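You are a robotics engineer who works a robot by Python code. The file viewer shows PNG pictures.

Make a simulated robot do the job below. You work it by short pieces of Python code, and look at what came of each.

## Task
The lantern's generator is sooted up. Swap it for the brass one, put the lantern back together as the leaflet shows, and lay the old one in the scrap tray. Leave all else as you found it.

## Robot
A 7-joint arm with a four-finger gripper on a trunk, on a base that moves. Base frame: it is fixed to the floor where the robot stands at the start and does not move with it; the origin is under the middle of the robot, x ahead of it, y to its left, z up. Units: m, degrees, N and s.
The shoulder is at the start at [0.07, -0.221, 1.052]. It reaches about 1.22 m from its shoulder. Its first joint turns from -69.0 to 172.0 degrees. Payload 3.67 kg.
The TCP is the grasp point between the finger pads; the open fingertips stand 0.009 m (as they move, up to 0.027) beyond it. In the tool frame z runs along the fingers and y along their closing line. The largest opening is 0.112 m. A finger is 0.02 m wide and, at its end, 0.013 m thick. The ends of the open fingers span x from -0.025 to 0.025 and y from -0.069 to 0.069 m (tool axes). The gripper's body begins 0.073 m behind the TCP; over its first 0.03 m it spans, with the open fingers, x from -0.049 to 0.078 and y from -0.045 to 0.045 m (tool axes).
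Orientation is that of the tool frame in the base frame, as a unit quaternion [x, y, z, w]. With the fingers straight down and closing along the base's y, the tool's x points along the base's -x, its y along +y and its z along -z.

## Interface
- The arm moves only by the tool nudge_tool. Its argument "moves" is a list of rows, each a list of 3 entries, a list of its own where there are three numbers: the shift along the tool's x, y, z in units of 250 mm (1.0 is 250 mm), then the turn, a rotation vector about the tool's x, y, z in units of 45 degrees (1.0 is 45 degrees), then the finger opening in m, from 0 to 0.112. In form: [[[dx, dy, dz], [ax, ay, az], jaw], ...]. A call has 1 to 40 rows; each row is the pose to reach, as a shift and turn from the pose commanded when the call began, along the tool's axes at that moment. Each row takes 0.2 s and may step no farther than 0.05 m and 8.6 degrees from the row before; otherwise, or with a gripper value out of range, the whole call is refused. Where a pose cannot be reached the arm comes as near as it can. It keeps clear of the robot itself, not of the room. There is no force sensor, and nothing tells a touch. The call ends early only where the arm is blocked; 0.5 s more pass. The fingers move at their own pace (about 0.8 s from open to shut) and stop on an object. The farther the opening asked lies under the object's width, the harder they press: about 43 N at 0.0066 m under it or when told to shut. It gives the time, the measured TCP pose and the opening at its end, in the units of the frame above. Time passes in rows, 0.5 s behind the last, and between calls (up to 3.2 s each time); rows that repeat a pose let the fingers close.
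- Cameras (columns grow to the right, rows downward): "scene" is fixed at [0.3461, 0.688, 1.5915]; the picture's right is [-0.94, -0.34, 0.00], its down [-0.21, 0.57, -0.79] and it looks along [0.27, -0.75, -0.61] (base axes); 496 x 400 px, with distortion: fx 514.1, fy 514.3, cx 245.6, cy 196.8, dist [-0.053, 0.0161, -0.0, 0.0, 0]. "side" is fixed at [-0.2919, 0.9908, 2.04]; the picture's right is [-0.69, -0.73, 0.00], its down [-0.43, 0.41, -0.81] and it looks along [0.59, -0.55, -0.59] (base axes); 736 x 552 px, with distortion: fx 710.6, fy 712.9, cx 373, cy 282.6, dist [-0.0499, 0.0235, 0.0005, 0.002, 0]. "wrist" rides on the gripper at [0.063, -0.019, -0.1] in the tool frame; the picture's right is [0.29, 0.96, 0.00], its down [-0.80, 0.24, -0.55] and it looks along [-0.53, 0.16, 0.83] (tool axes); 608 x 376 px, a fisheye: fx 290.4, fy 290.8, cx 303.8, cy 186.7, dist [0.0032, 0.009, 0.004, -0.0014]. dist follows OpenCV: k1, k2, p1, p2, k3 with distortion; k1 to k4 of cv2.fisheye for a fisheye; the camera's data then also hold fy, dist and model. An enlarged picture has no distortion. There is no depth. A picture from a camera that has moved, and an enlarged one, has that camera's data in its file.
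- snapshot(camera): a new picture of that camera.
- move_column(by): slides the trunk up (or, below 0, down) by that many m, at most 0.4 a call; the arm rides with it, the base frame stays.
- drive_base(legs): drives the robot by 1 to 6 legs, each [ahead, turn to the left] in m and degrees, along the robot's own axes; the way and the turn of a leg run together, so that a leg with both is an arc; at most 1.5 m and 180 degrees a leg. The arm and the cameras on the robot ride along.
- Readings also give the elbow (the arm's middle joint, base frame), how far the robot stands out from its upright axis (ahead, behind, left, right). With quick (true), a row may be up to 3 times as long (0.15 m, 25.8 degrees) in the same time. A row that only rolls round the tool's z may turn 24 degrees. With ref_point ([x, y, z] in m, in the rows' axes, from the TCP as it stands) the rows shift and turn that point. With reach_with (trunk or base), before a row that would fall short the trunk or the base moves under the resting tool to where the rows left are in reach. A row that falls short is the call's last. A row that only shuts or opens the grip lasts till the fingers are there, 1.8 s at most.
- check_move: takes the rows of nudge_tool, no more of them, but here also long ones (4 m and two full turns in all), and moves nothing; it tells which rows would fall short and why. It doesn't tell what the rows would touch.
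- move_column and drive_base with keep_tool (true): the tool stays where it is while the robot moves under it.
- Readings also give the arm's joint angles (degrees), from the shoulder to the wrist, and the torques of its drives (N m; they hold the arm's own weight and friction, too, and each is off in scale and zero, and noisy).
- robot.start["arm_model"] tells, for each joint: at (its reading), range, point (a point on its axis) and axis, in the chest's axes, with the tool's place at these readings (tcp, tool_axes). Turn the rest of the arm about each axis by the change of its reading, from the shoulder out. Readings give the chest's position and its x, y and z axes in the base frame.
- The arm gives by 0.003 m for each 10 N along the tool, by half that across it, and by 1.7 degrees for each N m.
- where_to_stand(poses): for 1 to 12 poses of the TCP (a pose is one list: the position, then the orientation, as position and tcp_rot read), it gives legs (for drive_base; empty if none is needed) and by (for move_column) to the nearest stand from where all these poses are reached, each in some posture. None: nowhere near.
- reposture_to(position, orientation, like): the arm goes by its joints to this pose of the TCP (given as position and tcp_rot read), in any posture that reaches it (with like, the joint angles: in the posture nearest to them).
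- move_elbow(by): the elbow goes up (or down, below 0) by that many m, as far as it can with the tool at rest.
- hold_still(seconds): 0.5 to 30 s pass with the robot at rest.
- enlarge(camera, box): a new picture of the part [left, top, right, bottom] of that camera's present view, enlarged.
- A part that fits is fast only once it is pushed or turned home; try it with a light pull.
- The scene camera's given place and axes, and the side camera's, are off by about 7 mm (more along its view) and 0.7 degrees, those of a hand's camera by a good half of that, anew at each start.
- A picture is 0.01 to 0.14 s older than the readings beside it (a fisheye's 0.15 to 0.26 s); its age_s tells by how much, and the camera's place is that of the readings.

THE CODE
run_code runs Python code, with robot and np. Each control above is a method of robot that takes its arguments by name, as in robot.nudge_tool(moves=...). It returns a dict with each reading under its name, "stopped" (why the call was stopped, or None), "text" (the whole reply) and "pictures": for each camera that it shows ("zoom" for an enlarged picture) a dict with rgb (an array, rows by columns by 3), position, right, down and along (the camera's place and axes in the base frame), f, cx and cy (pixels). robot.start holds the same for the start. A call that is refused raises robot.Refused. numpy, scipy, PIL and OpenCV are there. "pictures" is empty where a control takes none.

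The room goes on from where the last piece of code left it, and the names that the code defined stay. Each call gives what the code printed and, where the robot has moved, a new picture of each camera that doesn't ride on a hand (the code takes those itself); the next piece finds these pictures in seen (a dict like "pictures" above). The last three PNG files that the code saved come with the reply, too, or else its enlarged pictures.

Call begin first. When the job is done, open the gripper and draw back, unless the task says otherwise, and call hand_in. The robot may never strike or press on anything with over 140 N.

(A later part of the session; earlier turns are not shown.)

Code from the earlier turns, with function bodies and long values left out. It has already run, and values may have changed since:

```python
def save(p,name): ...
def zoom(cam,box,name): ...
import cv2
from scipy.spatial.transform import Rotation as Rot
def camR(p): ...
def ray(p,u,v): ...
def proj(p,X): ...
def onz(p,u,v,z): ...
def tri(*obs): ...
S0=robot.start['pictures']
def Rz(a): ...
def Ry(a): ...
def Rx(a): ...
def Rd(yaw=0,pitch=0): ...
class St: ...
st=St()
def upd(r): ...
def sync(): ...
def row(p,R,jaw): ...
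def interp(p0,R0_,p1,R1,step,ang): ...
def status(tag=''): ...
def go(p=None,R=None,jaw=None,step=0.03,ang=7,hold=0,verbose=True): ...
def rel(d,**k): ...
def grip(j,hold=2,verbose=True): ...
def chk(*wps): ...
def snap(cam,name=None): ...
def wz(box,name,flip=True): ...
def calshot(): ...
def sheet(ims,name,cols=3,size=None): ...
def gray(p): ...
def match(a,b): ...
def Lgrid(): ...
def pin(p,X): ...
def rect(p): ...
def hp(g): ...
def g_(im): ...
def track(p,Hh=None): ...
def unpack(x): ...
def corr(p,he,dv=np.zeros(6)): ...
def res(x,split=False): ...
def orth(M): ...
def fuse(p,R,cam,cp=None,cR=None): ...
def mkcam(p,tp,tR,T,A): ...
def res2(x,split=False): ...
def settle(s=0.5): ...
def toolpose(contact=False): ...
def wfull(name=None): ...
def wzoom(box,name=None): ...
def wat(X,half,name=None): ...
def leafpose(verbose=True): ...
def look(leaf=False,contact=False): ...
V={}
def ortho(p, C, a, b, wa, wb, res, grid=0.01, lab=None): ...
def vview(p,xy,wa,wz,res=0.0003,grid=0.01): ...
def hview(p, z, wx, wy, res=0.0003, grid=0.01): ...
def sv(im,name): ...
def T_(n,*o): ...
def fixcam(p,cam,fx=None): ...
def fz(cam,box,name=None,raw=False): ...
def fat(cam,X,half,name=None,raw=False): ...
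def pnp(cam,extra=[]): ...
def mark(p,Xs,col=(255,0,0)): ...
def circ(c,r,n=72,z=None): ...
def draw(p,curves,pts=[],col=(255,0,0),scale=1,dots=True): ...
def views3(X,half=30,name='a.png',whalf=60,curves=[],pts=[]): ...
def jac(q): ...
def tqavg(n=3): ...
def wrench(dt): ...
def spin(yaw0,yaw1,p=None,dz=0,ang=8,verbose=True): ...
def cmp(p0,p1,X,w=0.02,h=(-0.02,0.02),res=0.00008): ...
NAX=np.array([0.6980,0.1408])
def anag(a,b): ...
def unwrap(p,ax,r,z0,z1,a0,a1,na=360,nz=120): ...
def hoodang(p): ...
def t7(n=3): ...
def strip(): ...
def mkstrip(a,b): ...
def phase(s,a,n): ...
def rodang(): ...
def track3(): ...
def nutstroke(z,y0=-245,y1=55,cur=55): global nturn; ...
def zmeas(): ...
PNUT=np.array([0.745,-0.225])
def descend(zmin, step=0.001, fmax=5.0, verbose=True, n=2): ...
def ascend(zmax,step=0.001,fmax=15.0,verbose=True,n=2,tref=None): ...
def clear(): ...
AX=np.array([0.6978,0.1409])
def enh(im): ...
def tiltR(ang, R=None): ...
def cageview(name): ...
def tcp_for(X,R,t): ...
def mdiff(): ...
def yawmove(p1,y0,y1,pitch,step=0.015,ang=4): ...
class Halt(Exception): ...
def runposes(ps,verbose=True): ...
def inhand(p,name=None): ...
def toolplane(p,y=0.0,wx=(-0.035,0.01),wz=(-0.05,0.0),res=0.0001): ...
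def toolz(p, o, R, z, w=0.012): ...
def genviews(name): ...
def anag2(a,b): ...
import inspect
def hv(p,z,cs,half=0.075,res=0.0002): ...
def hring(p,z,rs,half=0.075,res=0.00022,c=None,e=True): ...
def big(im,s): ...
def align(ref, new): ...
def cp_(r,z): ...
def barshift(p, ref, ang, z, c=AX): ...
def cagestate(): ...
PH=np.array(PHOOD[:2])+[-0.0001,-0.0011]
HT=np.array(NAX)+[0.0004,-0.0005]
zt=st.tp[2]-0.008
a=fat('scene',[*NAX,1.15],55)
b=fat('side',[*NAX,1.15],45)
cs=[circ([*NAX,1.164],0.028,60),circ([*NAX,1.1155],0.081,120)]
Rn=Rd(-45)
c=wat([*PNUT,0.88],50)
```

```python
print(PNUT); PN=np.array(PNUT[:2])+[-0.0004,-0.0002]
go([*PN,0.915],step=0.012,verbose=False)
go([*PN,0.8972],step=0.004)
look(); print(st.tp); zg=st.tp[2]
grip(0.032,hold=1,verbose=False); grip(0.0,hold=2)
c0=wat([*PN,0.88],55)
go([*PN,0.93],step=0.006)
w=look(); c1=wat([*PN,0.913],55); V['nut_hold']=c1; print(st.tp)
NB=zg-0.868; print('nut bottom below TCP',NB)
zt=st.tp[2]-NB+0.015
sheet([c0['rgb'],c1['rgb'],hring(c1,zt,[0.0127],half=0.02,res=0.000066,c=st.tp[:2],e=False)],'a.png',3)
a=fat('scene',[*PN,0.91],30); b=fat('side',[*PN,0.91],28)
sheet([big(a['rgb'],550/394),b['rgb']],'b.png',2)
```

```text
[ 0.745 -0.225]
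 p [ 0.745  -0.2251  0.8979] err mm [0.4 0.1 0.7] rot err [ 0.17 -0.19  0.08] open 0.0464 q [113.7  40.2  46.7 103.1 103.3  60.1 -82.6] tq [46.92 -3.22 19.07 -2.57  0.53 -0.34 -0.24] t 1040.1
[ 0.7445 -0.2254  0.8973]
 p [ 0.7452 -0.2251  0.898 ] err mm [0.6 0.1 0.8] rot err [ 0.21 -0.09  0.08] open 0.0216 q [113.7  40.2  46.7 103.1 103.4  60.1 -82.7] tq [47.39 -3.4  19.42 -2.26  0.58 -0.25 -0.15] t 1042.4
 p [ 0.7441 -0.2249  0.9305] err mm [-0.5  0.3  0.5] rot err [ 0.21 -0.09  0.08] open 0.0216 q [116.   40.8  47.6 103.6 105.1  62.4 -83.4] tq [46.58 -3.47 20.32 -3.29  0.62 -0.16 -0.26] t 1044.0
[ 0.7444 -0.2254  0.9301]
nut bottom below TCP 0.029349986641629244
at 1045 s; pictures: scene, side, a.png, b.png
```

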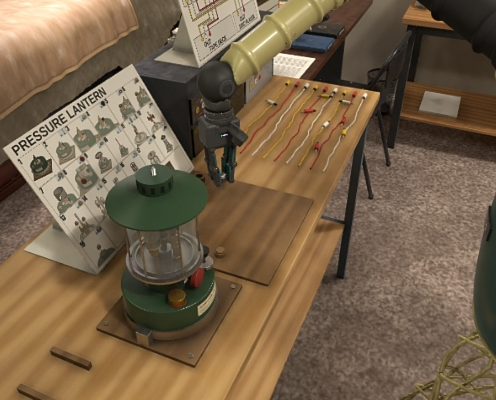

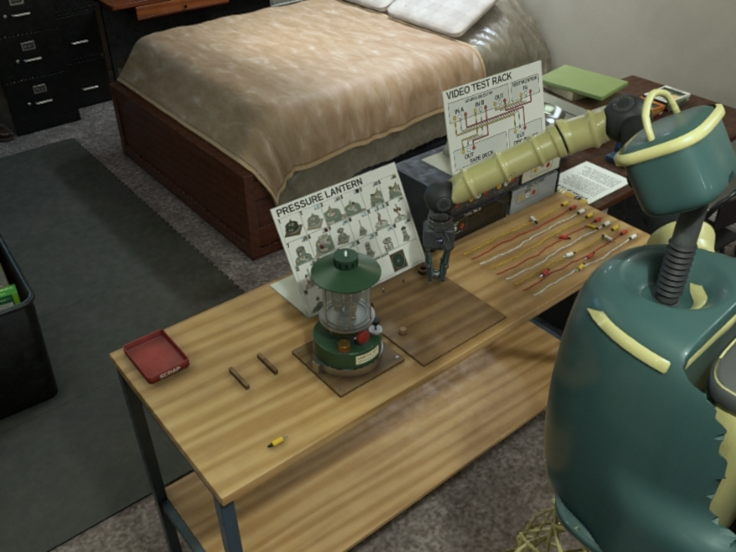

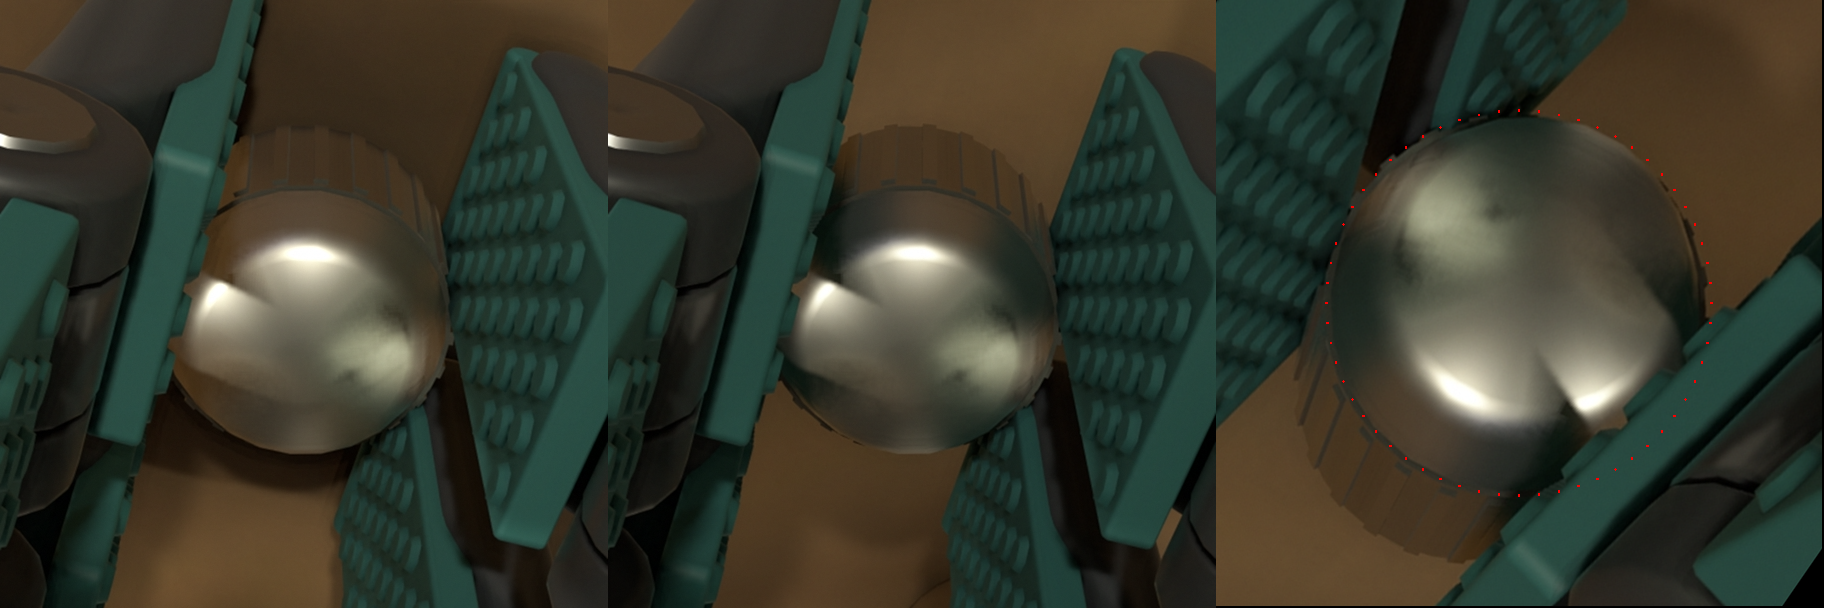

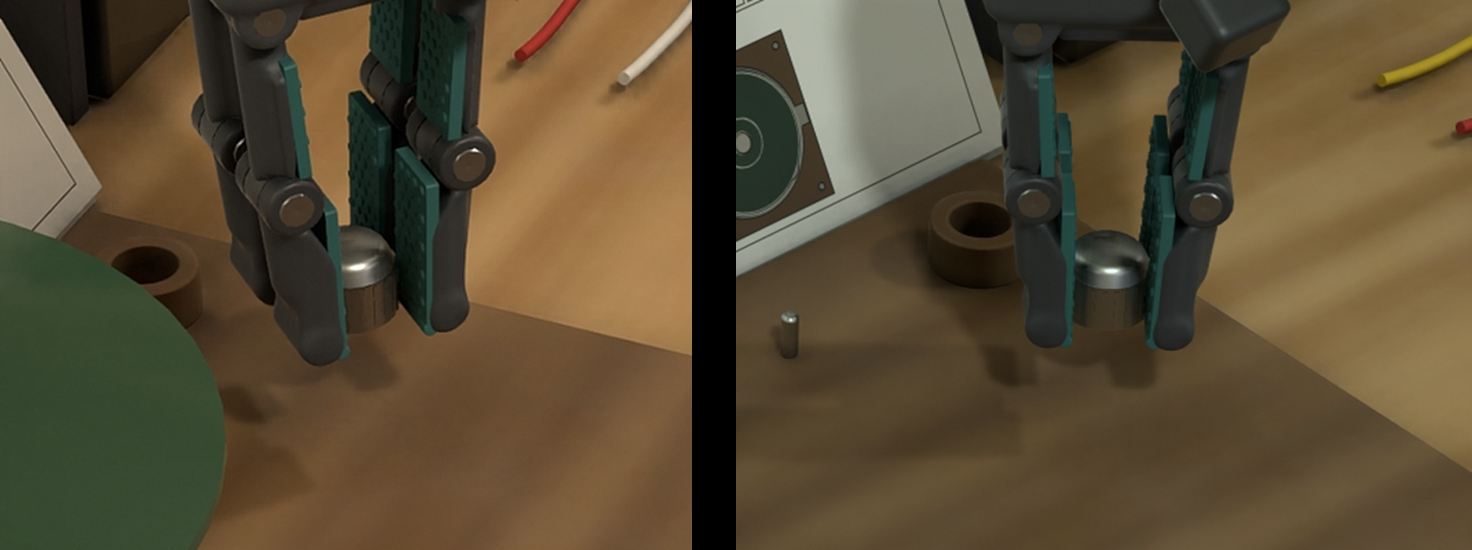

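```python
go([*PN,1.25],step=0.03,verbose=False)
NT=np.array([0.6983,0.1405])
go([*NT,1.25],step=0.025,verbose=False)
go([*NT,1.2095],step=0.008)
w=look(); print(st.tp)
a=fat('scene',[*NAX,1.178],20); b=fat('side',[*NAX,1.178],17)
sheet([vview(p,NAX,(-0.02,0.02),(1.158,1.205),0.00007,0.005) for p in (a,b)],'a.png',2)
chk((st.cp,Rd(0)),(st.cp,Rd(55)),(st.cp,Rd(-50)),(st.cp,Rd(-150)),(st.cp,Rd(-245)))
```

```text
p [0.6972 0.1402 1.2087] err mm [-1.1 -0.3 -0.8] rot err [ 0.21 -0.09  0.08] open 0.0216 q [129.1  10.1  64.5  90.1 129.7  76.3 -69. ] tq [47.84  9.95 17.37 -8.61  0.64 -0.25 -0.12] t 1052.4
[0.6978 0.1404 1.2087]
would fall short: row 5 (row 5: joint 6, 7 at its end (1 is at the shoulder); short by 0.0 m and 42.0 degrees; another posture of the arm reaches the last pose; with reach_with the robot looks for a place from which the rows are in reach)
at 1053 s; pictures: scene, side, a.png
```

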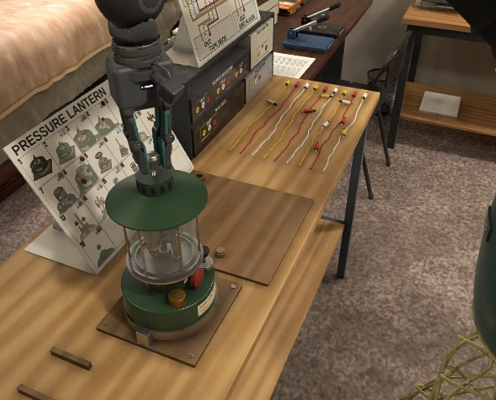

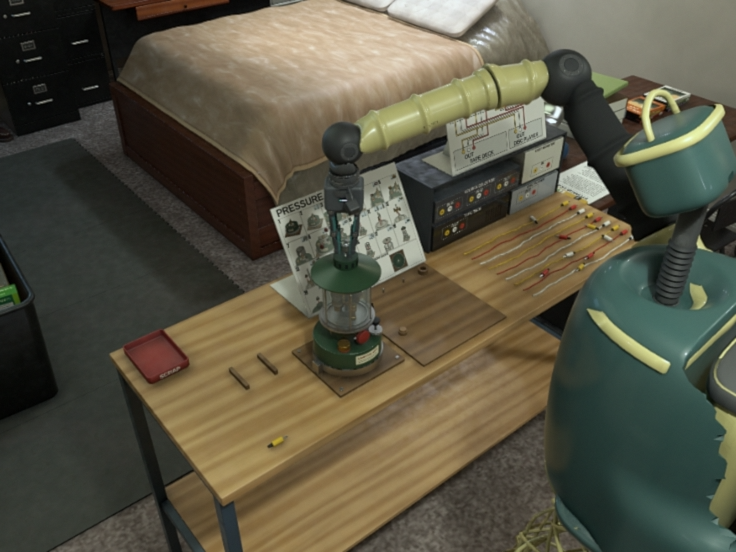

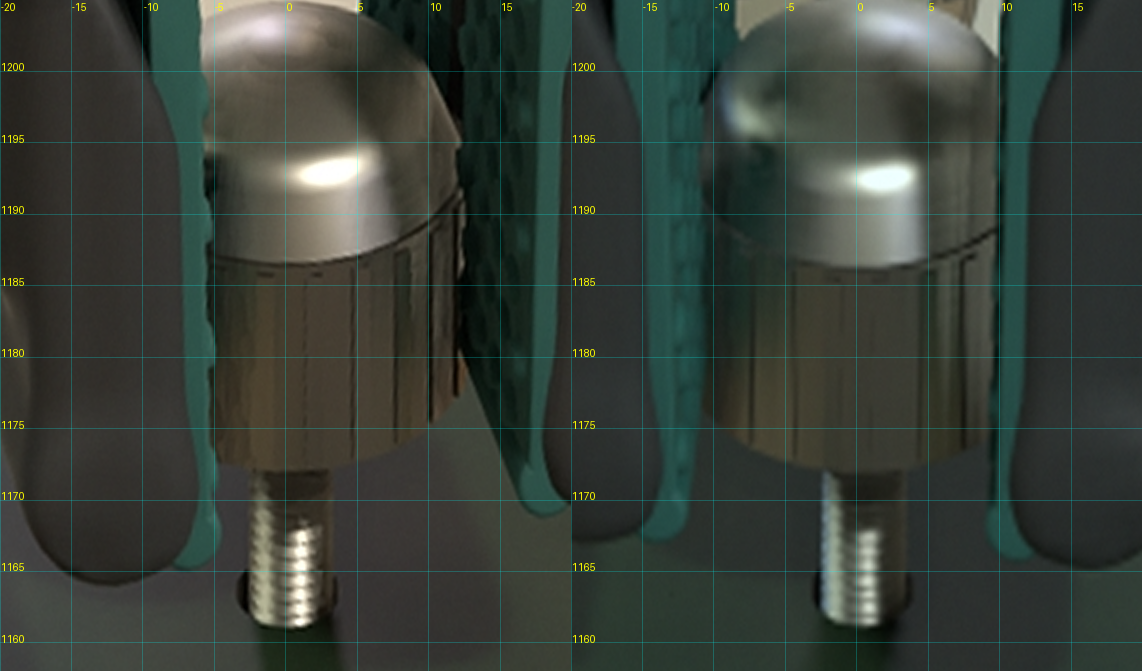

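```python
print([j['range'] for j in robot.start['arm_model']['joints']] if 'joints' in robot.start['arm_model'] else robot.start['arm_model'])
spin(-45,45)
look(); print(st.tp)
h=descend(1.194,step=0.001,fmax=4)
a=fat('scene',[*NAX,1.178],20); b=fat('side',[*NAX,1.178],17); c=wat([*NAX,1.18],70)
sheet([vview(p,NAX,(-0.03,0.03),(1.15,1.205),0.0001,0.005) for p in (a,b)]+[c['rgb']],'a.png',3)
```

```text
{'at': [125.53, -5.07, 107.49, 101.85, 127.42, 94.14, -66.0], 'range': [[-66.0, 170.0], [-23.0, 147.0], [-147.0, 147.0], [2.0, 144.0], [-164.0, 164.0], [-115.0, 115.0], [-172.0, 172.0]], 'point': [[0.0698, -0.1361, 0.0001], [0.0698, -0.2214, 0.0001], [0.1963, -0.2076, 0.0904], [0.4824, -0.1408, 0.3083], [0.4475, 0.0096, 0.3416], [0.3154, 0.3071, 0.3653], [0.3155, 0.3072, 0.3103]], 'axis': [[0.0, -1.0, 0.0], [0.5812, 0.0, -0.8137], [0.8106, 0.0884, 0.579], [-0.5328, -0.2994, 0.7915], [-0.4046, 0.9116, 0.0725], [-0.9141, -0.4056, -0.001], [0.0008, 0.0006, -1.0]], 'slides': [False, False, False, False, False, False, False], 'tcp': [0.3156, 0.3073, 0.1438], 'tool_axes': [[-1.0, 0.0012, -0.0008], [0.0012, 1.0, 0.0006], [0.0008, 0.0006, -1.0]]}
yaw 45 p [0.6973 0.1407 1.2086] err mm [-1.   0.2 -0.9] rot err [ 0.21  0.09 -0.08] open 0.0216 q [ 118.3   13.5   78.8   90.   117.7   86.3 -152.1] tq [49.91  7.45 20.14 -5.93  0.51 -0.18 -0.13] t 1055.7
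[0.6982 0.1408 1.2087]
contact 1208.5:z1208.8 F-0.2 | 1207.5:z1207.6 F-0.2 | 1206.5:z1206.3 F-0.2 | 1205.5:z1204.6 F0.0 | 1204.5:z1204.7 F-0.6 | 1203.5:z1203.7 F-0.1 | 1202.5:z1203.6 F-0.1 | 1201.5:z1201.8 F0.2 | 1200.5:z1200.2 F0.3 | 1199.5:z1198.3 F-0.1 | 1198.5:z1197.9 F0.1 | 1197.5:z1196.3 F-1.4 | 1196.5:z1196.3 F0.5 | 1195.5:z1196.3 F3.4 | 1194.5:z1196.3 F5.8 [0.6986 0.1402 1.196 ]
at 1072 s; pictures: scene, side, a.png
```

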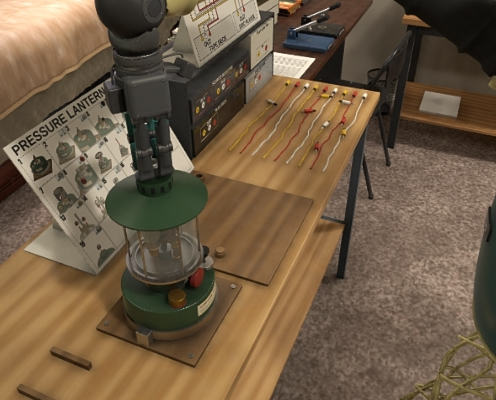

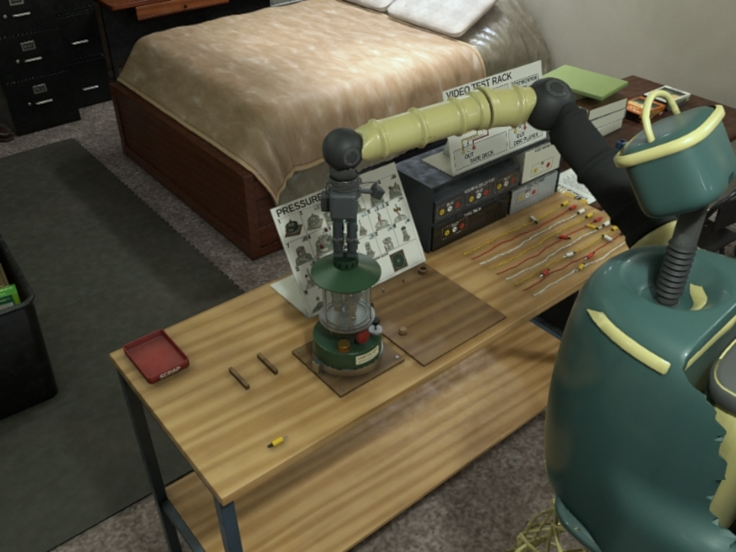

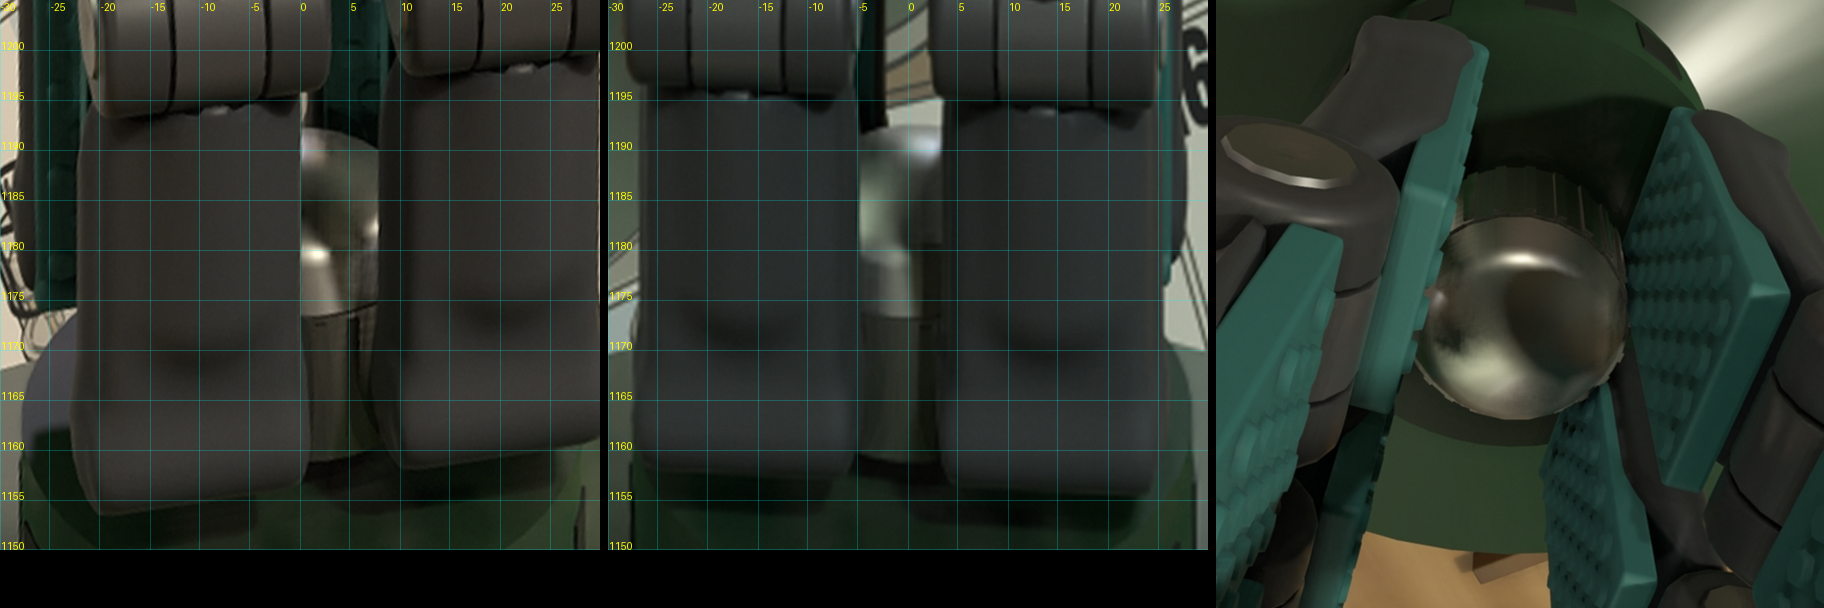

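```python
def stroke(y0,y1,z0,z1,chunk=48,tmax=0.12,ang=8):
    n=int(np.ceil(abs(y1-y0)/chunk)); log=[]; y=y0
    for i in range(1,n+1):
        ya=y; y=y0+(y1-y0)*i/n
        spin(ya,y,p=[NT[0],NT[1],z0+(z1-z0)*i/n],ang=ang,verbose=False)
        t=st.tq[6]; er=Rot.from_matrix(st.R@st.cR.T).as_rotvec(degrees=True)[2]
        log.append('%d:t%.2f e%.1f z%.1f o%.1f'%(y,t,er,st.p[2]*1000,st.open*1000))
        if t>tmax:
            t=t7(3); log.append('(avg %.2f)'%t)
            if t>tmax: break
    print(' | '.join(log)); st.yaw=y; return y
y=stroke(45,-235,1.1947,1.194)
print(t7(3)); U=track3(); 
a=fat('scene',[*NAX,1.178],20); b=fat('side',[*NAX,1.178],17)
sheet([vview(p,NAX,(-0.03,0.03),(1.15,1.205),0.0001,0.005) for p in (a,b)],'a.png',2)
```

```text
-1:t-0.19 e0.1 z1196.2 o21.6 | -48:t-0.16 e0.1 z1196.0 o21.6 | -95:t-0.21 e-0.1 z1195.9 o21.6 | -141:t-0.12 e0.1 z1195.8 o21.6 | -188:t-0.14 e-0.0 z1196.1 o21.6 | -235:t-0.15 e-0.1 z1196.0 o21.6
-0.13
   nut (np.float64(7.6), np.float64(0.2)) hood 22.5 rod (np.float64(10.5), np.float64(0.49)) t7 -0.13 open 0.0216
at 1082 s; pictures: scene, side, a.png
```

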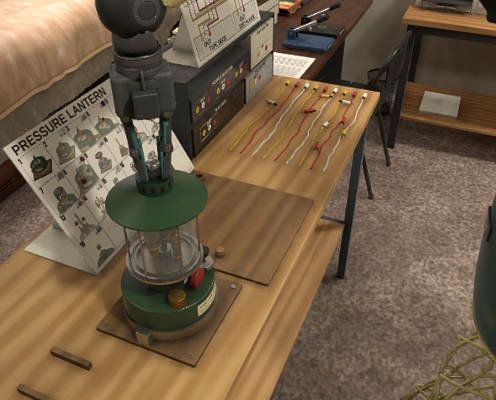

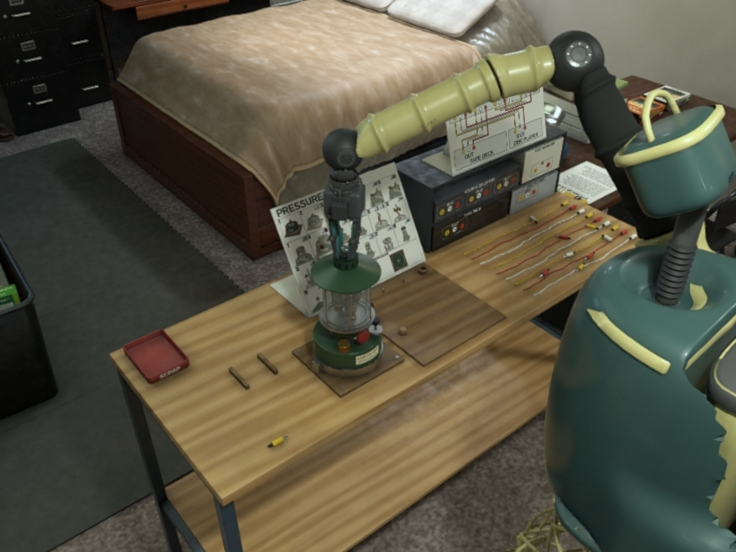

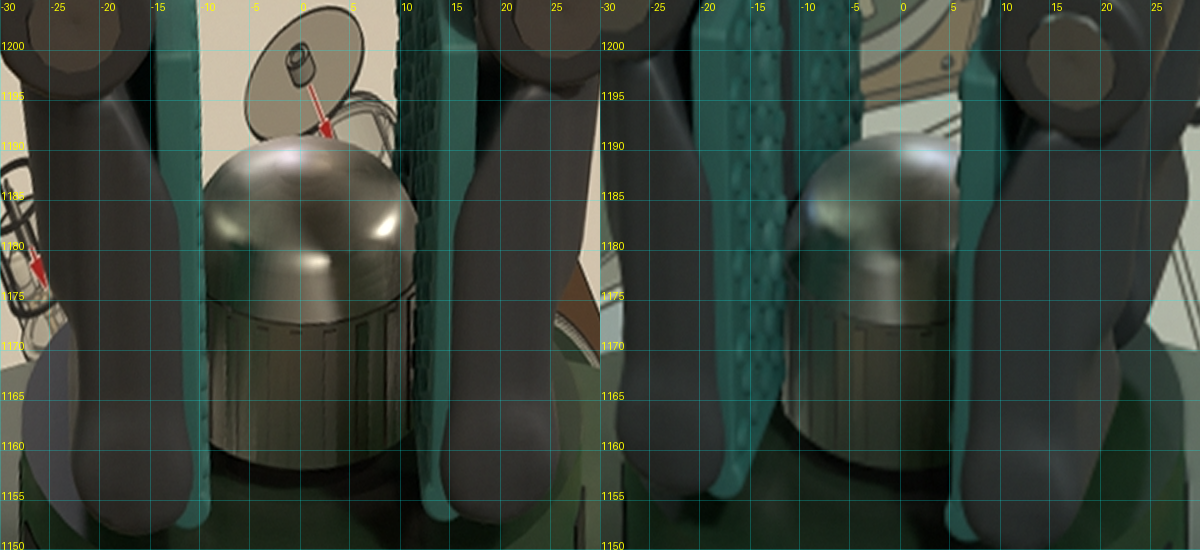

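```python
def nutz(a):
    im=vview(a,NAX,(-0.003,0.003),(1.166,1.177),0.00005,0); g=cv2.cvtColor(im,cv2.COLOR_RGB2GRAY).astype(float).mean(1)
    d=np.gradient(cv2.GaussianBlur(g[None],(0,0),3)[0]); k=np.argmin(d[40:]) +40
    return round(1177-k*0.05,2)
def regrip(y_from,y_to,z):
    grip(0.046,hold=1,verbose=False)
    spin(y_from,y_to,p=[NT[0],NT[1],z],ang=20,verbose=False)
    grip(0.030,hold=1,verbose=False); grip(0.0,hold=1,verbose=False)
ims=[]
def nutrec():
    a=fat('scene',[*NAX,1.178],20); ims.append(vview(a,NAX,(-0.02,0.02),(1.15,1.2),0.0001,0.005)); print('shoulder',nutz(a),'t7',round(t7(3),3)); track3()
nutrec()
zz=1.1950
for k in range(2):
    regrip(st.yaw,45,zz)
    y=stroke(45,-235,zz,zz-0.0009,chunk=40,tmax=0.0)
    nutrec(); zz-=0.0007
    if y>-234: break
sheet(ims,'a.png',4); status()
```

```text
shoulder 1172.8 t7 -0.133
   nut (np.float64(7.7), np.float64(0.16)) hood 22.5 rod (np.float64(10.8), np.float64(0.49)) t7 -0.2 open 0.0216
5:t-0.08 e-0.2 z1194.7 o21.6 | -35:t-0.15 e-0.0 z1194.6 o21.6 | -75:t-0.17 e0.1 z1194.5 o21.6 | -115:t-0.19 e-0.1 z1194.4 o21.6 | -155:t-0.25 e0.1 z1194.1 o21.6 | -195:t-0.13 e0.1 z1193.9 o21.6 | -235:t-0.07 e0.1 z1193.8 o21.6
shoulder 1172.0 t7 -0.183
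   nut (np.float64(5.0), np.float64(0.42)) hood 22.4 rod (np.float64(10.6), np.float64(0.52)) t7 -0.17 open 0.0216
5:t-0.28 e0.0 z1195.4 o21.6 | -35:t-0.24 e-0.3 z1195.3 o21.6 | -75:t-0.13 e0.1 z1195.2 o21.6 | -115:t-0.15 e-0.0 z1195.1 o21.6 | -155:t-0.08 e0.1 z1192.1 o21.6 | -195:t-0.14 e0.1 z1192.0 o21.6 | -235:t-0.18 e-0.2 z1191.9 o21.6
shoulder 1171.15 t7 -0.147
   nut (np.float64(8.1), np.float64(0.49)) hood 22.5 rod (np.float64(10.5), np.float64(0.48)) t7 -0.09 open 0.0216
 p [0.698  0.1408 1.1919] err mm [-0.3  0.3 -1.5] rot err [ 0.15 -0.21 -0.03] open 0.0216 q [137.2   4.6  52.   90.9 141.7  67.4 113.4] tq [ 46.74  13.02  14.09 -12.21   0.19  -0.43  -0.09] t 1118.3
at 1118 s; pictures: scene, side, a.png
```

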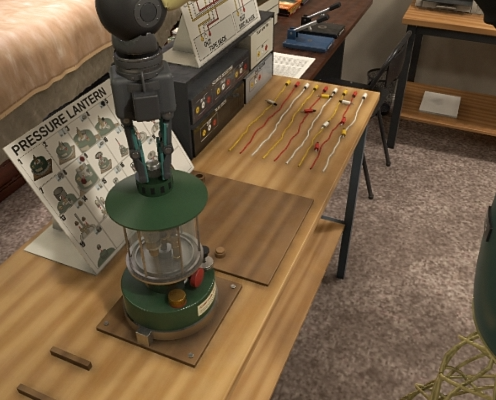

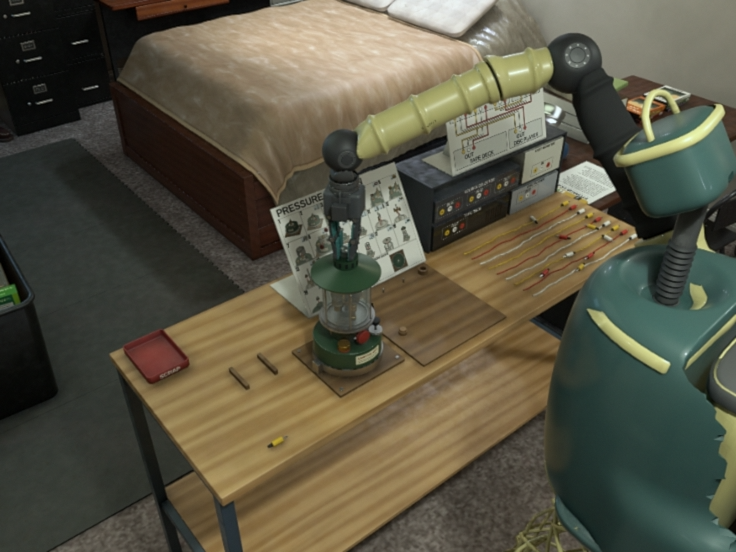

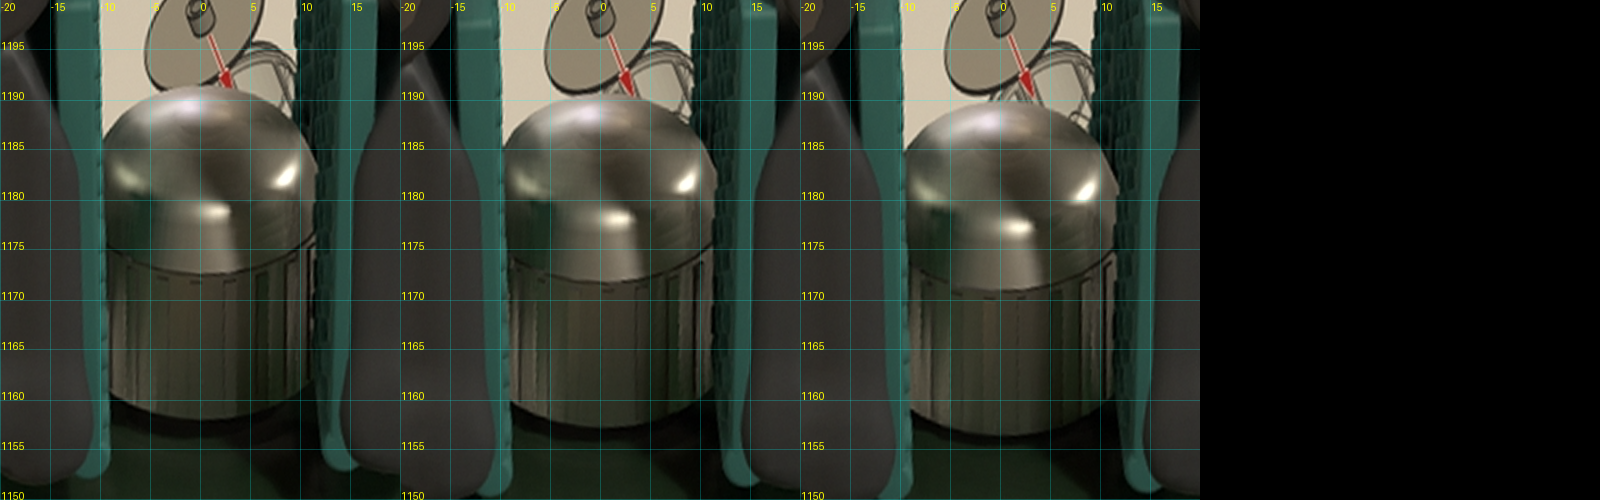

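```python
for k in range(2):
    regrip(st.yaw,45,1.1945)
    y=stroke(45,-235,1.1945,1.1938,chunk=20,tmax=-0.04,ang=7)
    nutrec()
    if y>-234: break
sheet(ims,'a.png',5); status()
print(V['nut0'].keys() if isinstance(V['nut0'],dict) else type(V['nut0']))
```

```text
25:t-0.14 e-0.0 z1194.4 o21.9 | 5:t-0.19 e-0.2 z1194.3 o21.9 | -15:t-0.10 e-0.3 z1194.3 o21.9 | -35:t-0.10 e-0.2 z1194.2 o21.7 | -55:t-0.25 e-0.2 z1194.3 o21.7 | -75:t-0.23 e0.1 z1194.3 o21.7 | -95:t-0.21 e0.1 z1194.2 o21.7 | -115:t-0.21 e-0.2 z1194.2 o21.7 | -135:t-0.21 e0.2 z1194.1 o21.7 | -155:t-0.24 e-0.2 z1194.0 o21.7 | -175:t-0.18 e0.2 z1194.0 o21.7 | -195:t-0.22 e-0.2 z1193.9 o21.7 | -215:t-0.21 e0.2 z1193.9 o21.7 | -235:t-0.25 e-0.2 z1193.8 o21.7
shoulder 1170.4 t7 -0.177
   nut (np.float64(7.6), np.float64(0.59)) hood 22.5 rod (np.float64(10.7), np.float64(0.52)) t7 -0.21 open 0.0217
25:t-0.23 e-0.0 z1194.5 o22.8 | 5:t-0.27 e-0.2 z1194.5 o22.3 | -15:t-0.16 e-0.3 z1194.4 o22.3 | -35:t-0.07 e-0.3 z1194.4 o22.3 | -55:t-0.31 e-0.1 z1194.3 o22.3 | -75:t-0.17 e-0.2 z1194.3 o22.3 | -95:t-0.19 e0.1 z1194.2 o22.3 | -115:t-0.09 e-0.2 z1194.1 o22.3 | -135:t-0.24 e-0.2 z1194.1 o22.3 | -155:t-0.11 e0.1 z1194.0 o22.3 | -175:t-0.20 e0.0 z1194.0 o22.3 | -195:t-0.16 e-0.1 z1193.8 o22.3 | -215:t-0.14 e0.1 z1193.8 o22.3 | -235:t-0.12 e-0.0 z1193.7 o22.3
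shoulder 1169.65 t7 -0.163
   nut (np.float64(12.3), np.float64(0.46)) hood 22.5 rod (np.float64(10.5), np.float64(0.52)) t7 -0.12 open 0.023
 p [0.6985 0.1412 1.1937] err mm [ 0.2  0.7 -0.1] rot err [-0.2   0.11  0.08] open 0.023 q [136.1   5.3  53.4  90.7 140.2  68.5 114.4] tq [ 49.02  13.66  15.66 -12.98   0.14  -0.57  -0.12] t 1161.5
<class 'tuple'>
at 1161 s; pictures: scene, side, a.png
```

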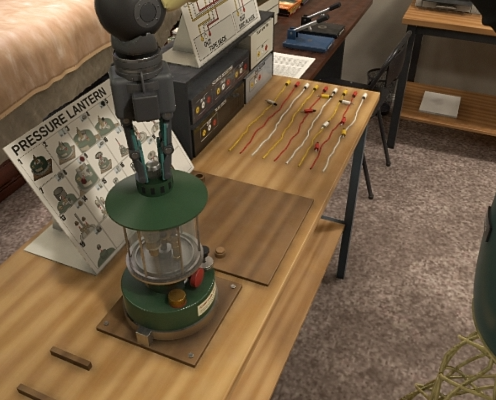

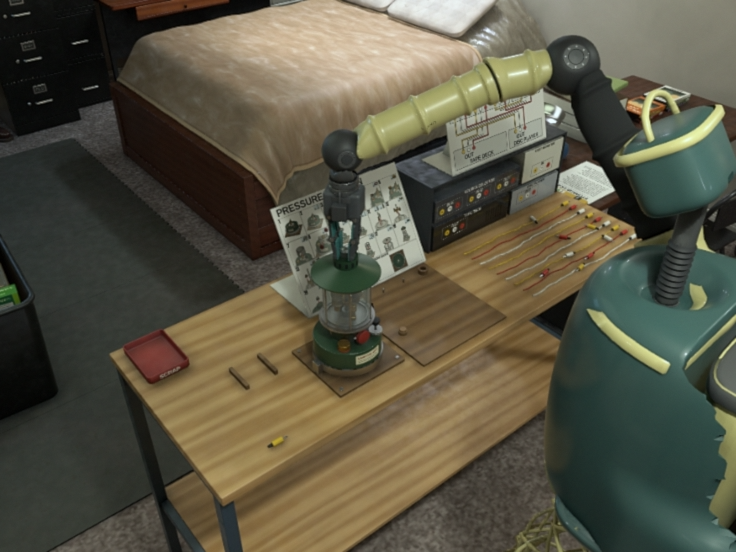

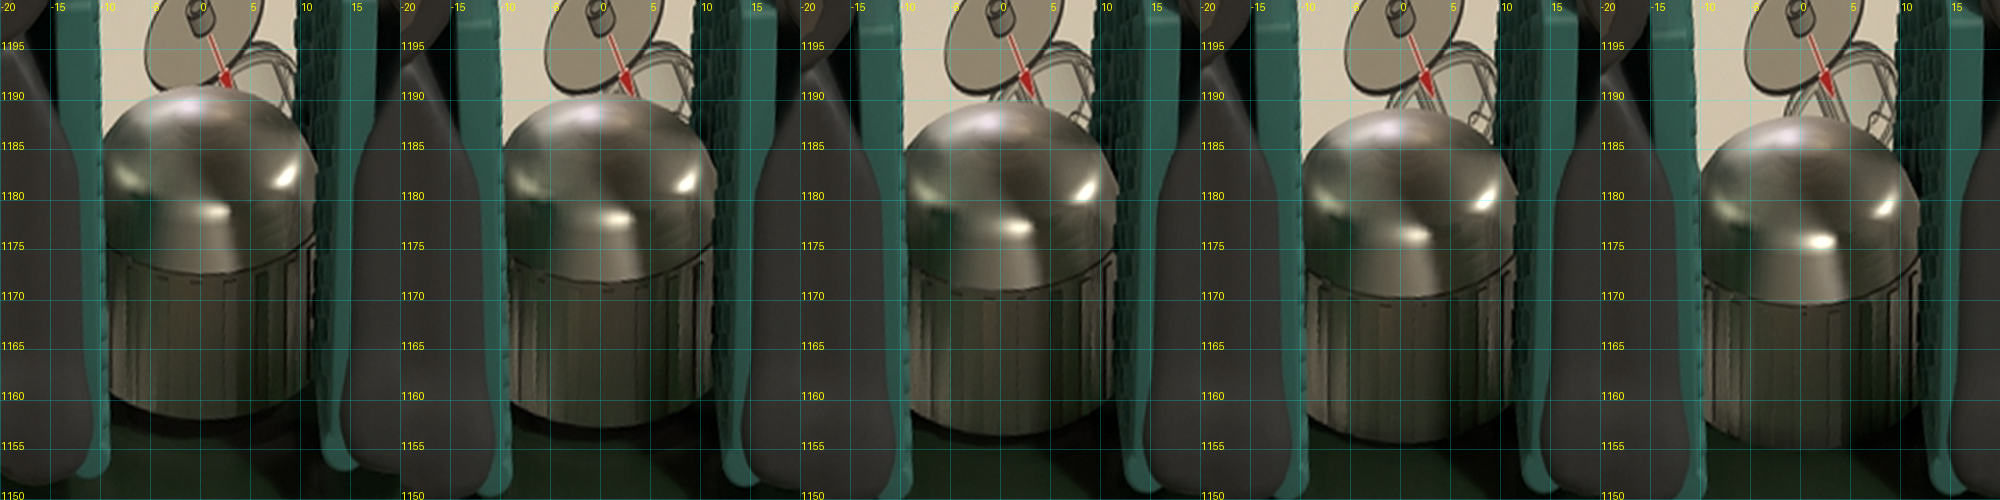

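```python
regrip(st.yaw,-10,1.1928); st.yaw=-10
print(st.open, t7(4))
def fine(nmax,tmax,step=10,z=1.1926):
    log=[]
    for i in range(nmax):
        spin(st.yaw,st.yaw-step,p=[NT[0],NT[1],z],ang=5,verbose=False); st.yaw-=step
        T=[st.tq[6]]
        for j in range(2): settle(); T.append(st.tq[6])
        t=np.mean(T); er=Rot.from_matrix(st.R@st.cR.T).as_rotvec(degrees=True)[2]
        log.append('%d:t%.2f e%.1f o%.1f'%(st.yaw,t,er,st.open*1000))
        if t>tmax: break
    print(' | '.join(log))
fine(20,-0.05)
nutrec()
a0=[p for p in V['nut0']]; print([type(x) for x in a0],[x['position'] for x in a0])
sheet([ims[-1]]+[vview(x,NAX,(-0.02,0.02),(1.15,1.2),0.0001,0.005) for x in a0],'a.png',4)
```

```text
0.0228 -0.16500000000000004
-20:t-0.24 e-0.0 o22.5 | -30:t-0.06 e-0.0 o22.5 | -40:t-0.12 e0.0 o22.5 | -50:t-0.07 e0.1 o22.1 | -60:t-0.05 e0.3 o22.1 | -70:t-0.09 e0.2 o22.1 | -80:t-0.04 e0.2 o22.1
shoulder 1169.6 t7 -0.053
   nut (np.float64(6.4), np.float64(2.71)) hood 21.0 rod (np.float64(10.1), np.float64(0.52)) t7 -0.09 open 0.0221
[<class 'dict'>, <class 'dict'>, <class 'dict'>] [array([0.3459, 0.7006, 1.6009]), array([-0.2971,  0.995 ,  2.046 ]), array([0.6641, 0.19  , 1.297 ])]
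at 1184 s; pictures: scene, side, a.png
```

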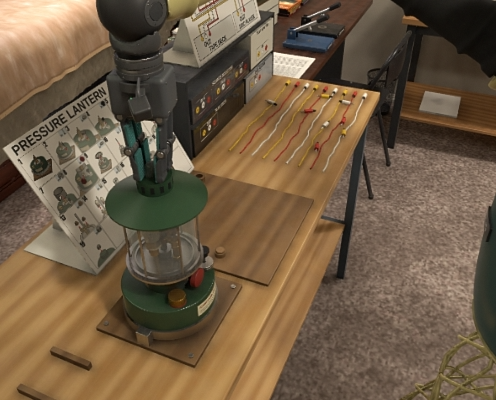

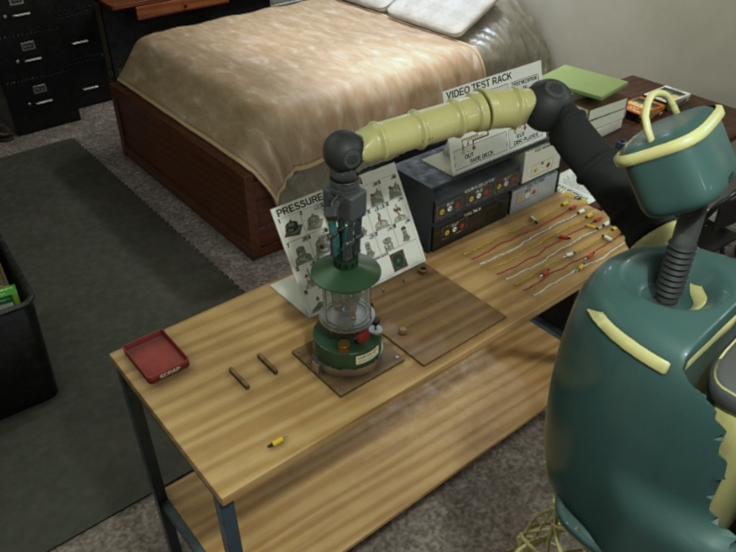

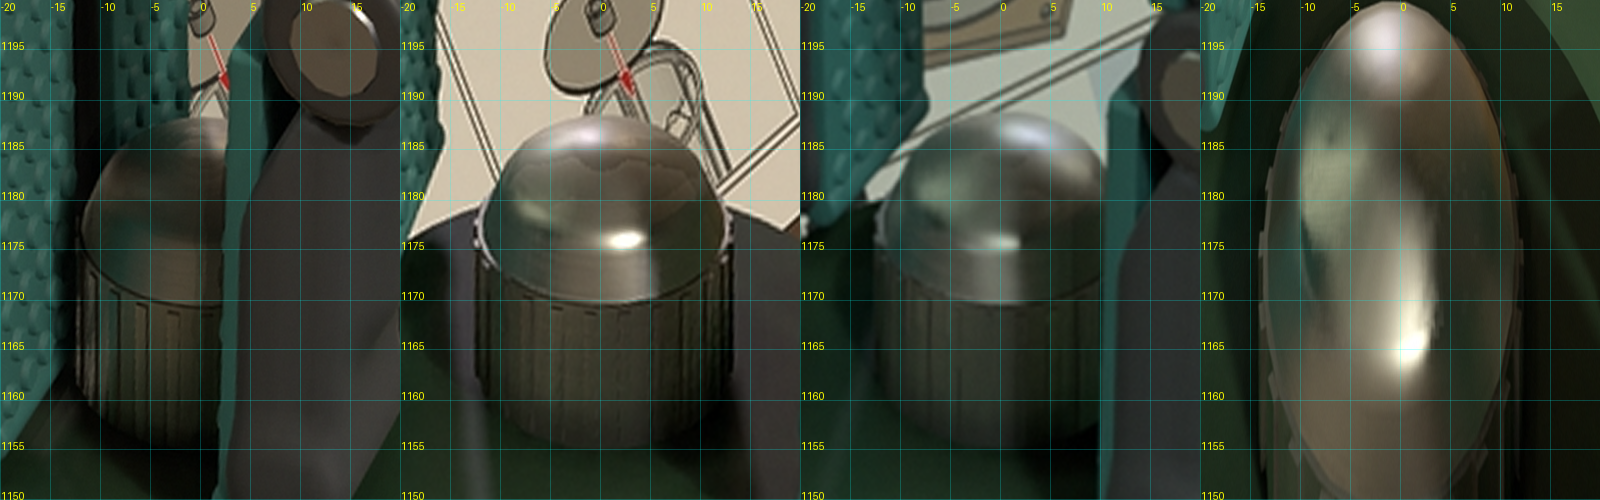

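```python
Us=[]
for i in range(6):
    fine(1,9,step=10); t=t7(4); print('  t7',round(t,3)); Us.append(track3())
    if t>0.08: break
c=wat([*NAX,1.18],70); sheet(Us,'a.png',3); sv(c['rgb'],'b.png')
```

```text
-90:t-0.00 e0.1 o22.1
  t7 -0.105
   nut (np.float64(14.0), np.float64(1.66)) hood 20.3 rod (np.float64(9.8), np.float64(0.49)) t7 -0.07 open 0.0221
-100:t0.02 e0.2 o22.1
  t7 -0.095
   nut (np.float64(1.2), np.float64(0.07)) hood 19.5 rod (np.float64(9.6), np.float64(0.49)) t7 -0.12 open 0.0221
-110:t0.00 e0.0 o22.1
  t7 -0.092
   nut (np.float64(6.4), np.float64(0.1)) hood 18.8 rod (np.float64(9.4), np.float64(0.43)) t7 -0.09 open 0.0221
-120:t0.01 e0.1 o22.1
  t7 -0.132
   nut (np.float64(4.0), np.float64(0.19)) hood 18.0 rod (np.float64(9.0), np.float64(0.41)) t7 -0.19 open 0.0221
-130:t0.07 e0.2 o22.1
  t7 -0.145
   nut (np.float64(1.5), np.float64(1.04)) hood 15.1 rod (np.float64(5.9), np.float64(0.43)) t7 -0.08 open 0.0221
-140:t-0.02 e0.1 o22.1
  t7 -0.118
   nut (np.float64(0.6), np.float64(1.55)) hood 11.7 rod (np.float64(2.7), np.float64(0.49)) t7 -0.13 open 0.0225
at 1206 s; pictures: scene, side, a.png, b.png
```

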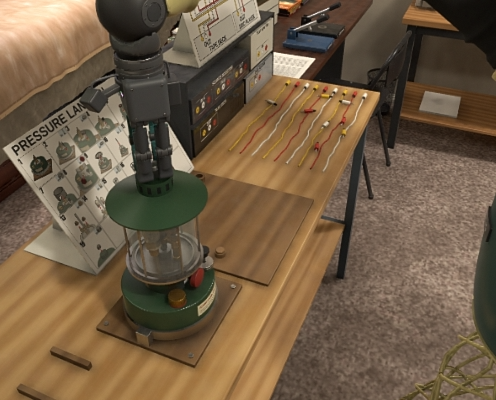

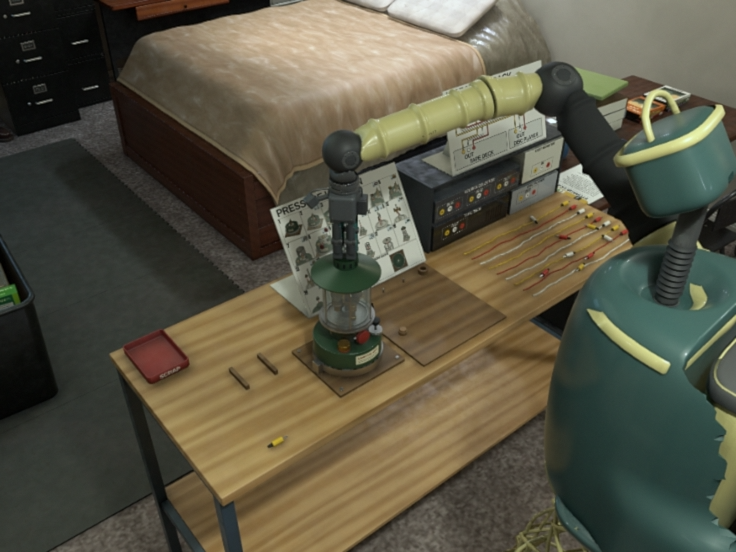

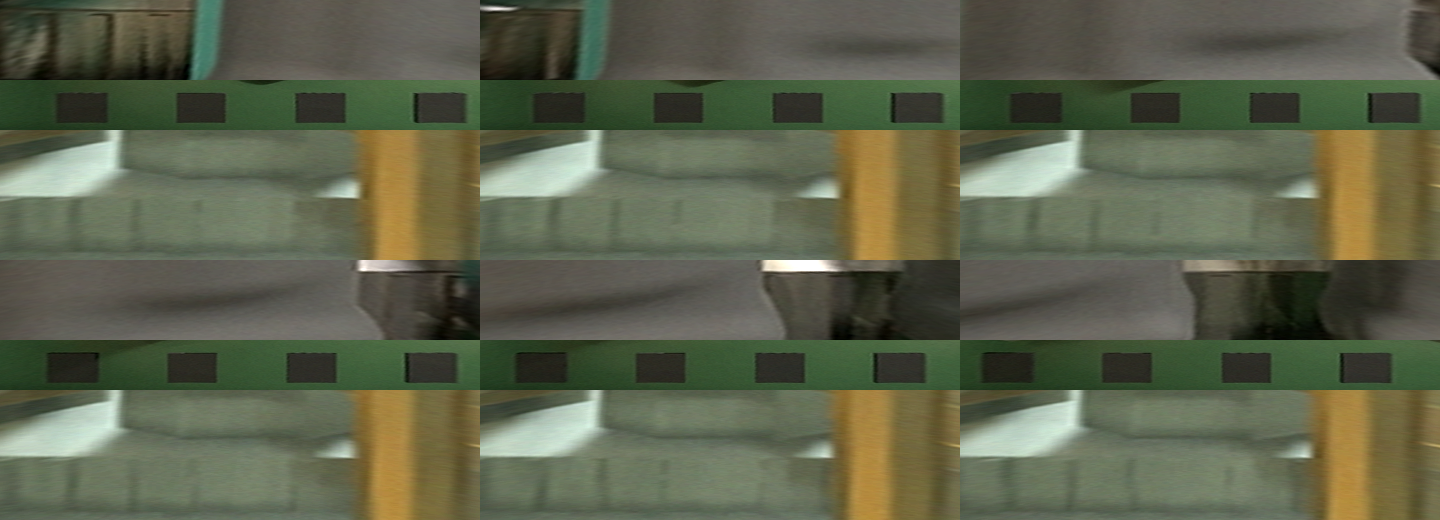

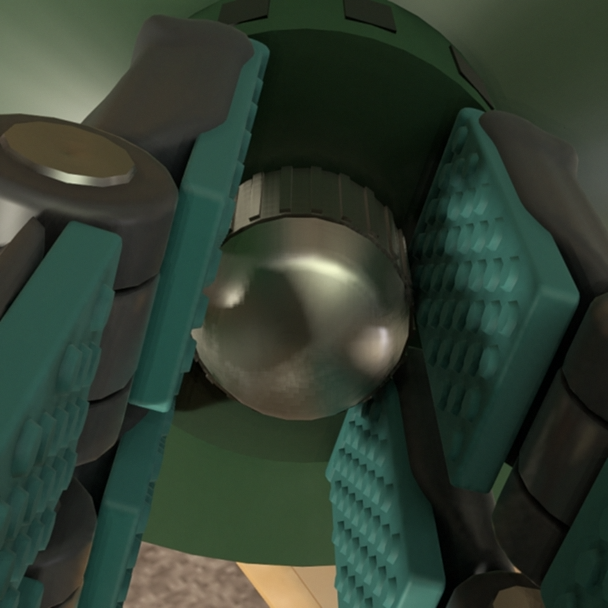

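```python
grip(0.046,hold=1,verbose=False)
go([NT[0],NT[1],1.25],step=0.012,verbose=False)
spin(st.yaw,-45,p=[0.66,0.06,1.30],ang=8)
track3()
a=fat('scene',[*AX,1.04],95); b=fat('side',[*AX,1.04],72)
sheet([big(a['rgb'],1.9),big(b['rgb'],1.36)],'a.png',2)
a2=fat('scene',[*NAX,1.178],20); print(nutz(a2),nutz(V['nut0'][0]))
s_now=robot.snapshot(camera='scene')['pictures']['scene']; d_now=robot.snapshot(camera='side')['pictures']['side']
sheet([big(anag(S0['scene'],s_now)[140:380,70:270],3.6),big(anag(S0['side'],d_now)[230:410,270:420],4.8)],'b.png',2)
```

```text
yaw -45 p [0.6598 0.0591 1.301 ] err mm [-0.2 -0.9  1. ] rot err [ 0.11 -0.04 -0.03] open 0.0466 q [119.8  22.7  87.8  95.8 118.3  96.3 -60.7] tq [46.78  3.11 20.27 -6.06  0.62 -0.2  -0.15] t 1211.2
   nut (np.float64(1.3), np.float64(0.45)) hood 11.5 rod (np.float64(2.6), np.float64(0.52)) t7 -0.15 open 0.0466
1169.45 1169.7
at 1211 s; pictures: scene, side, b.png
```

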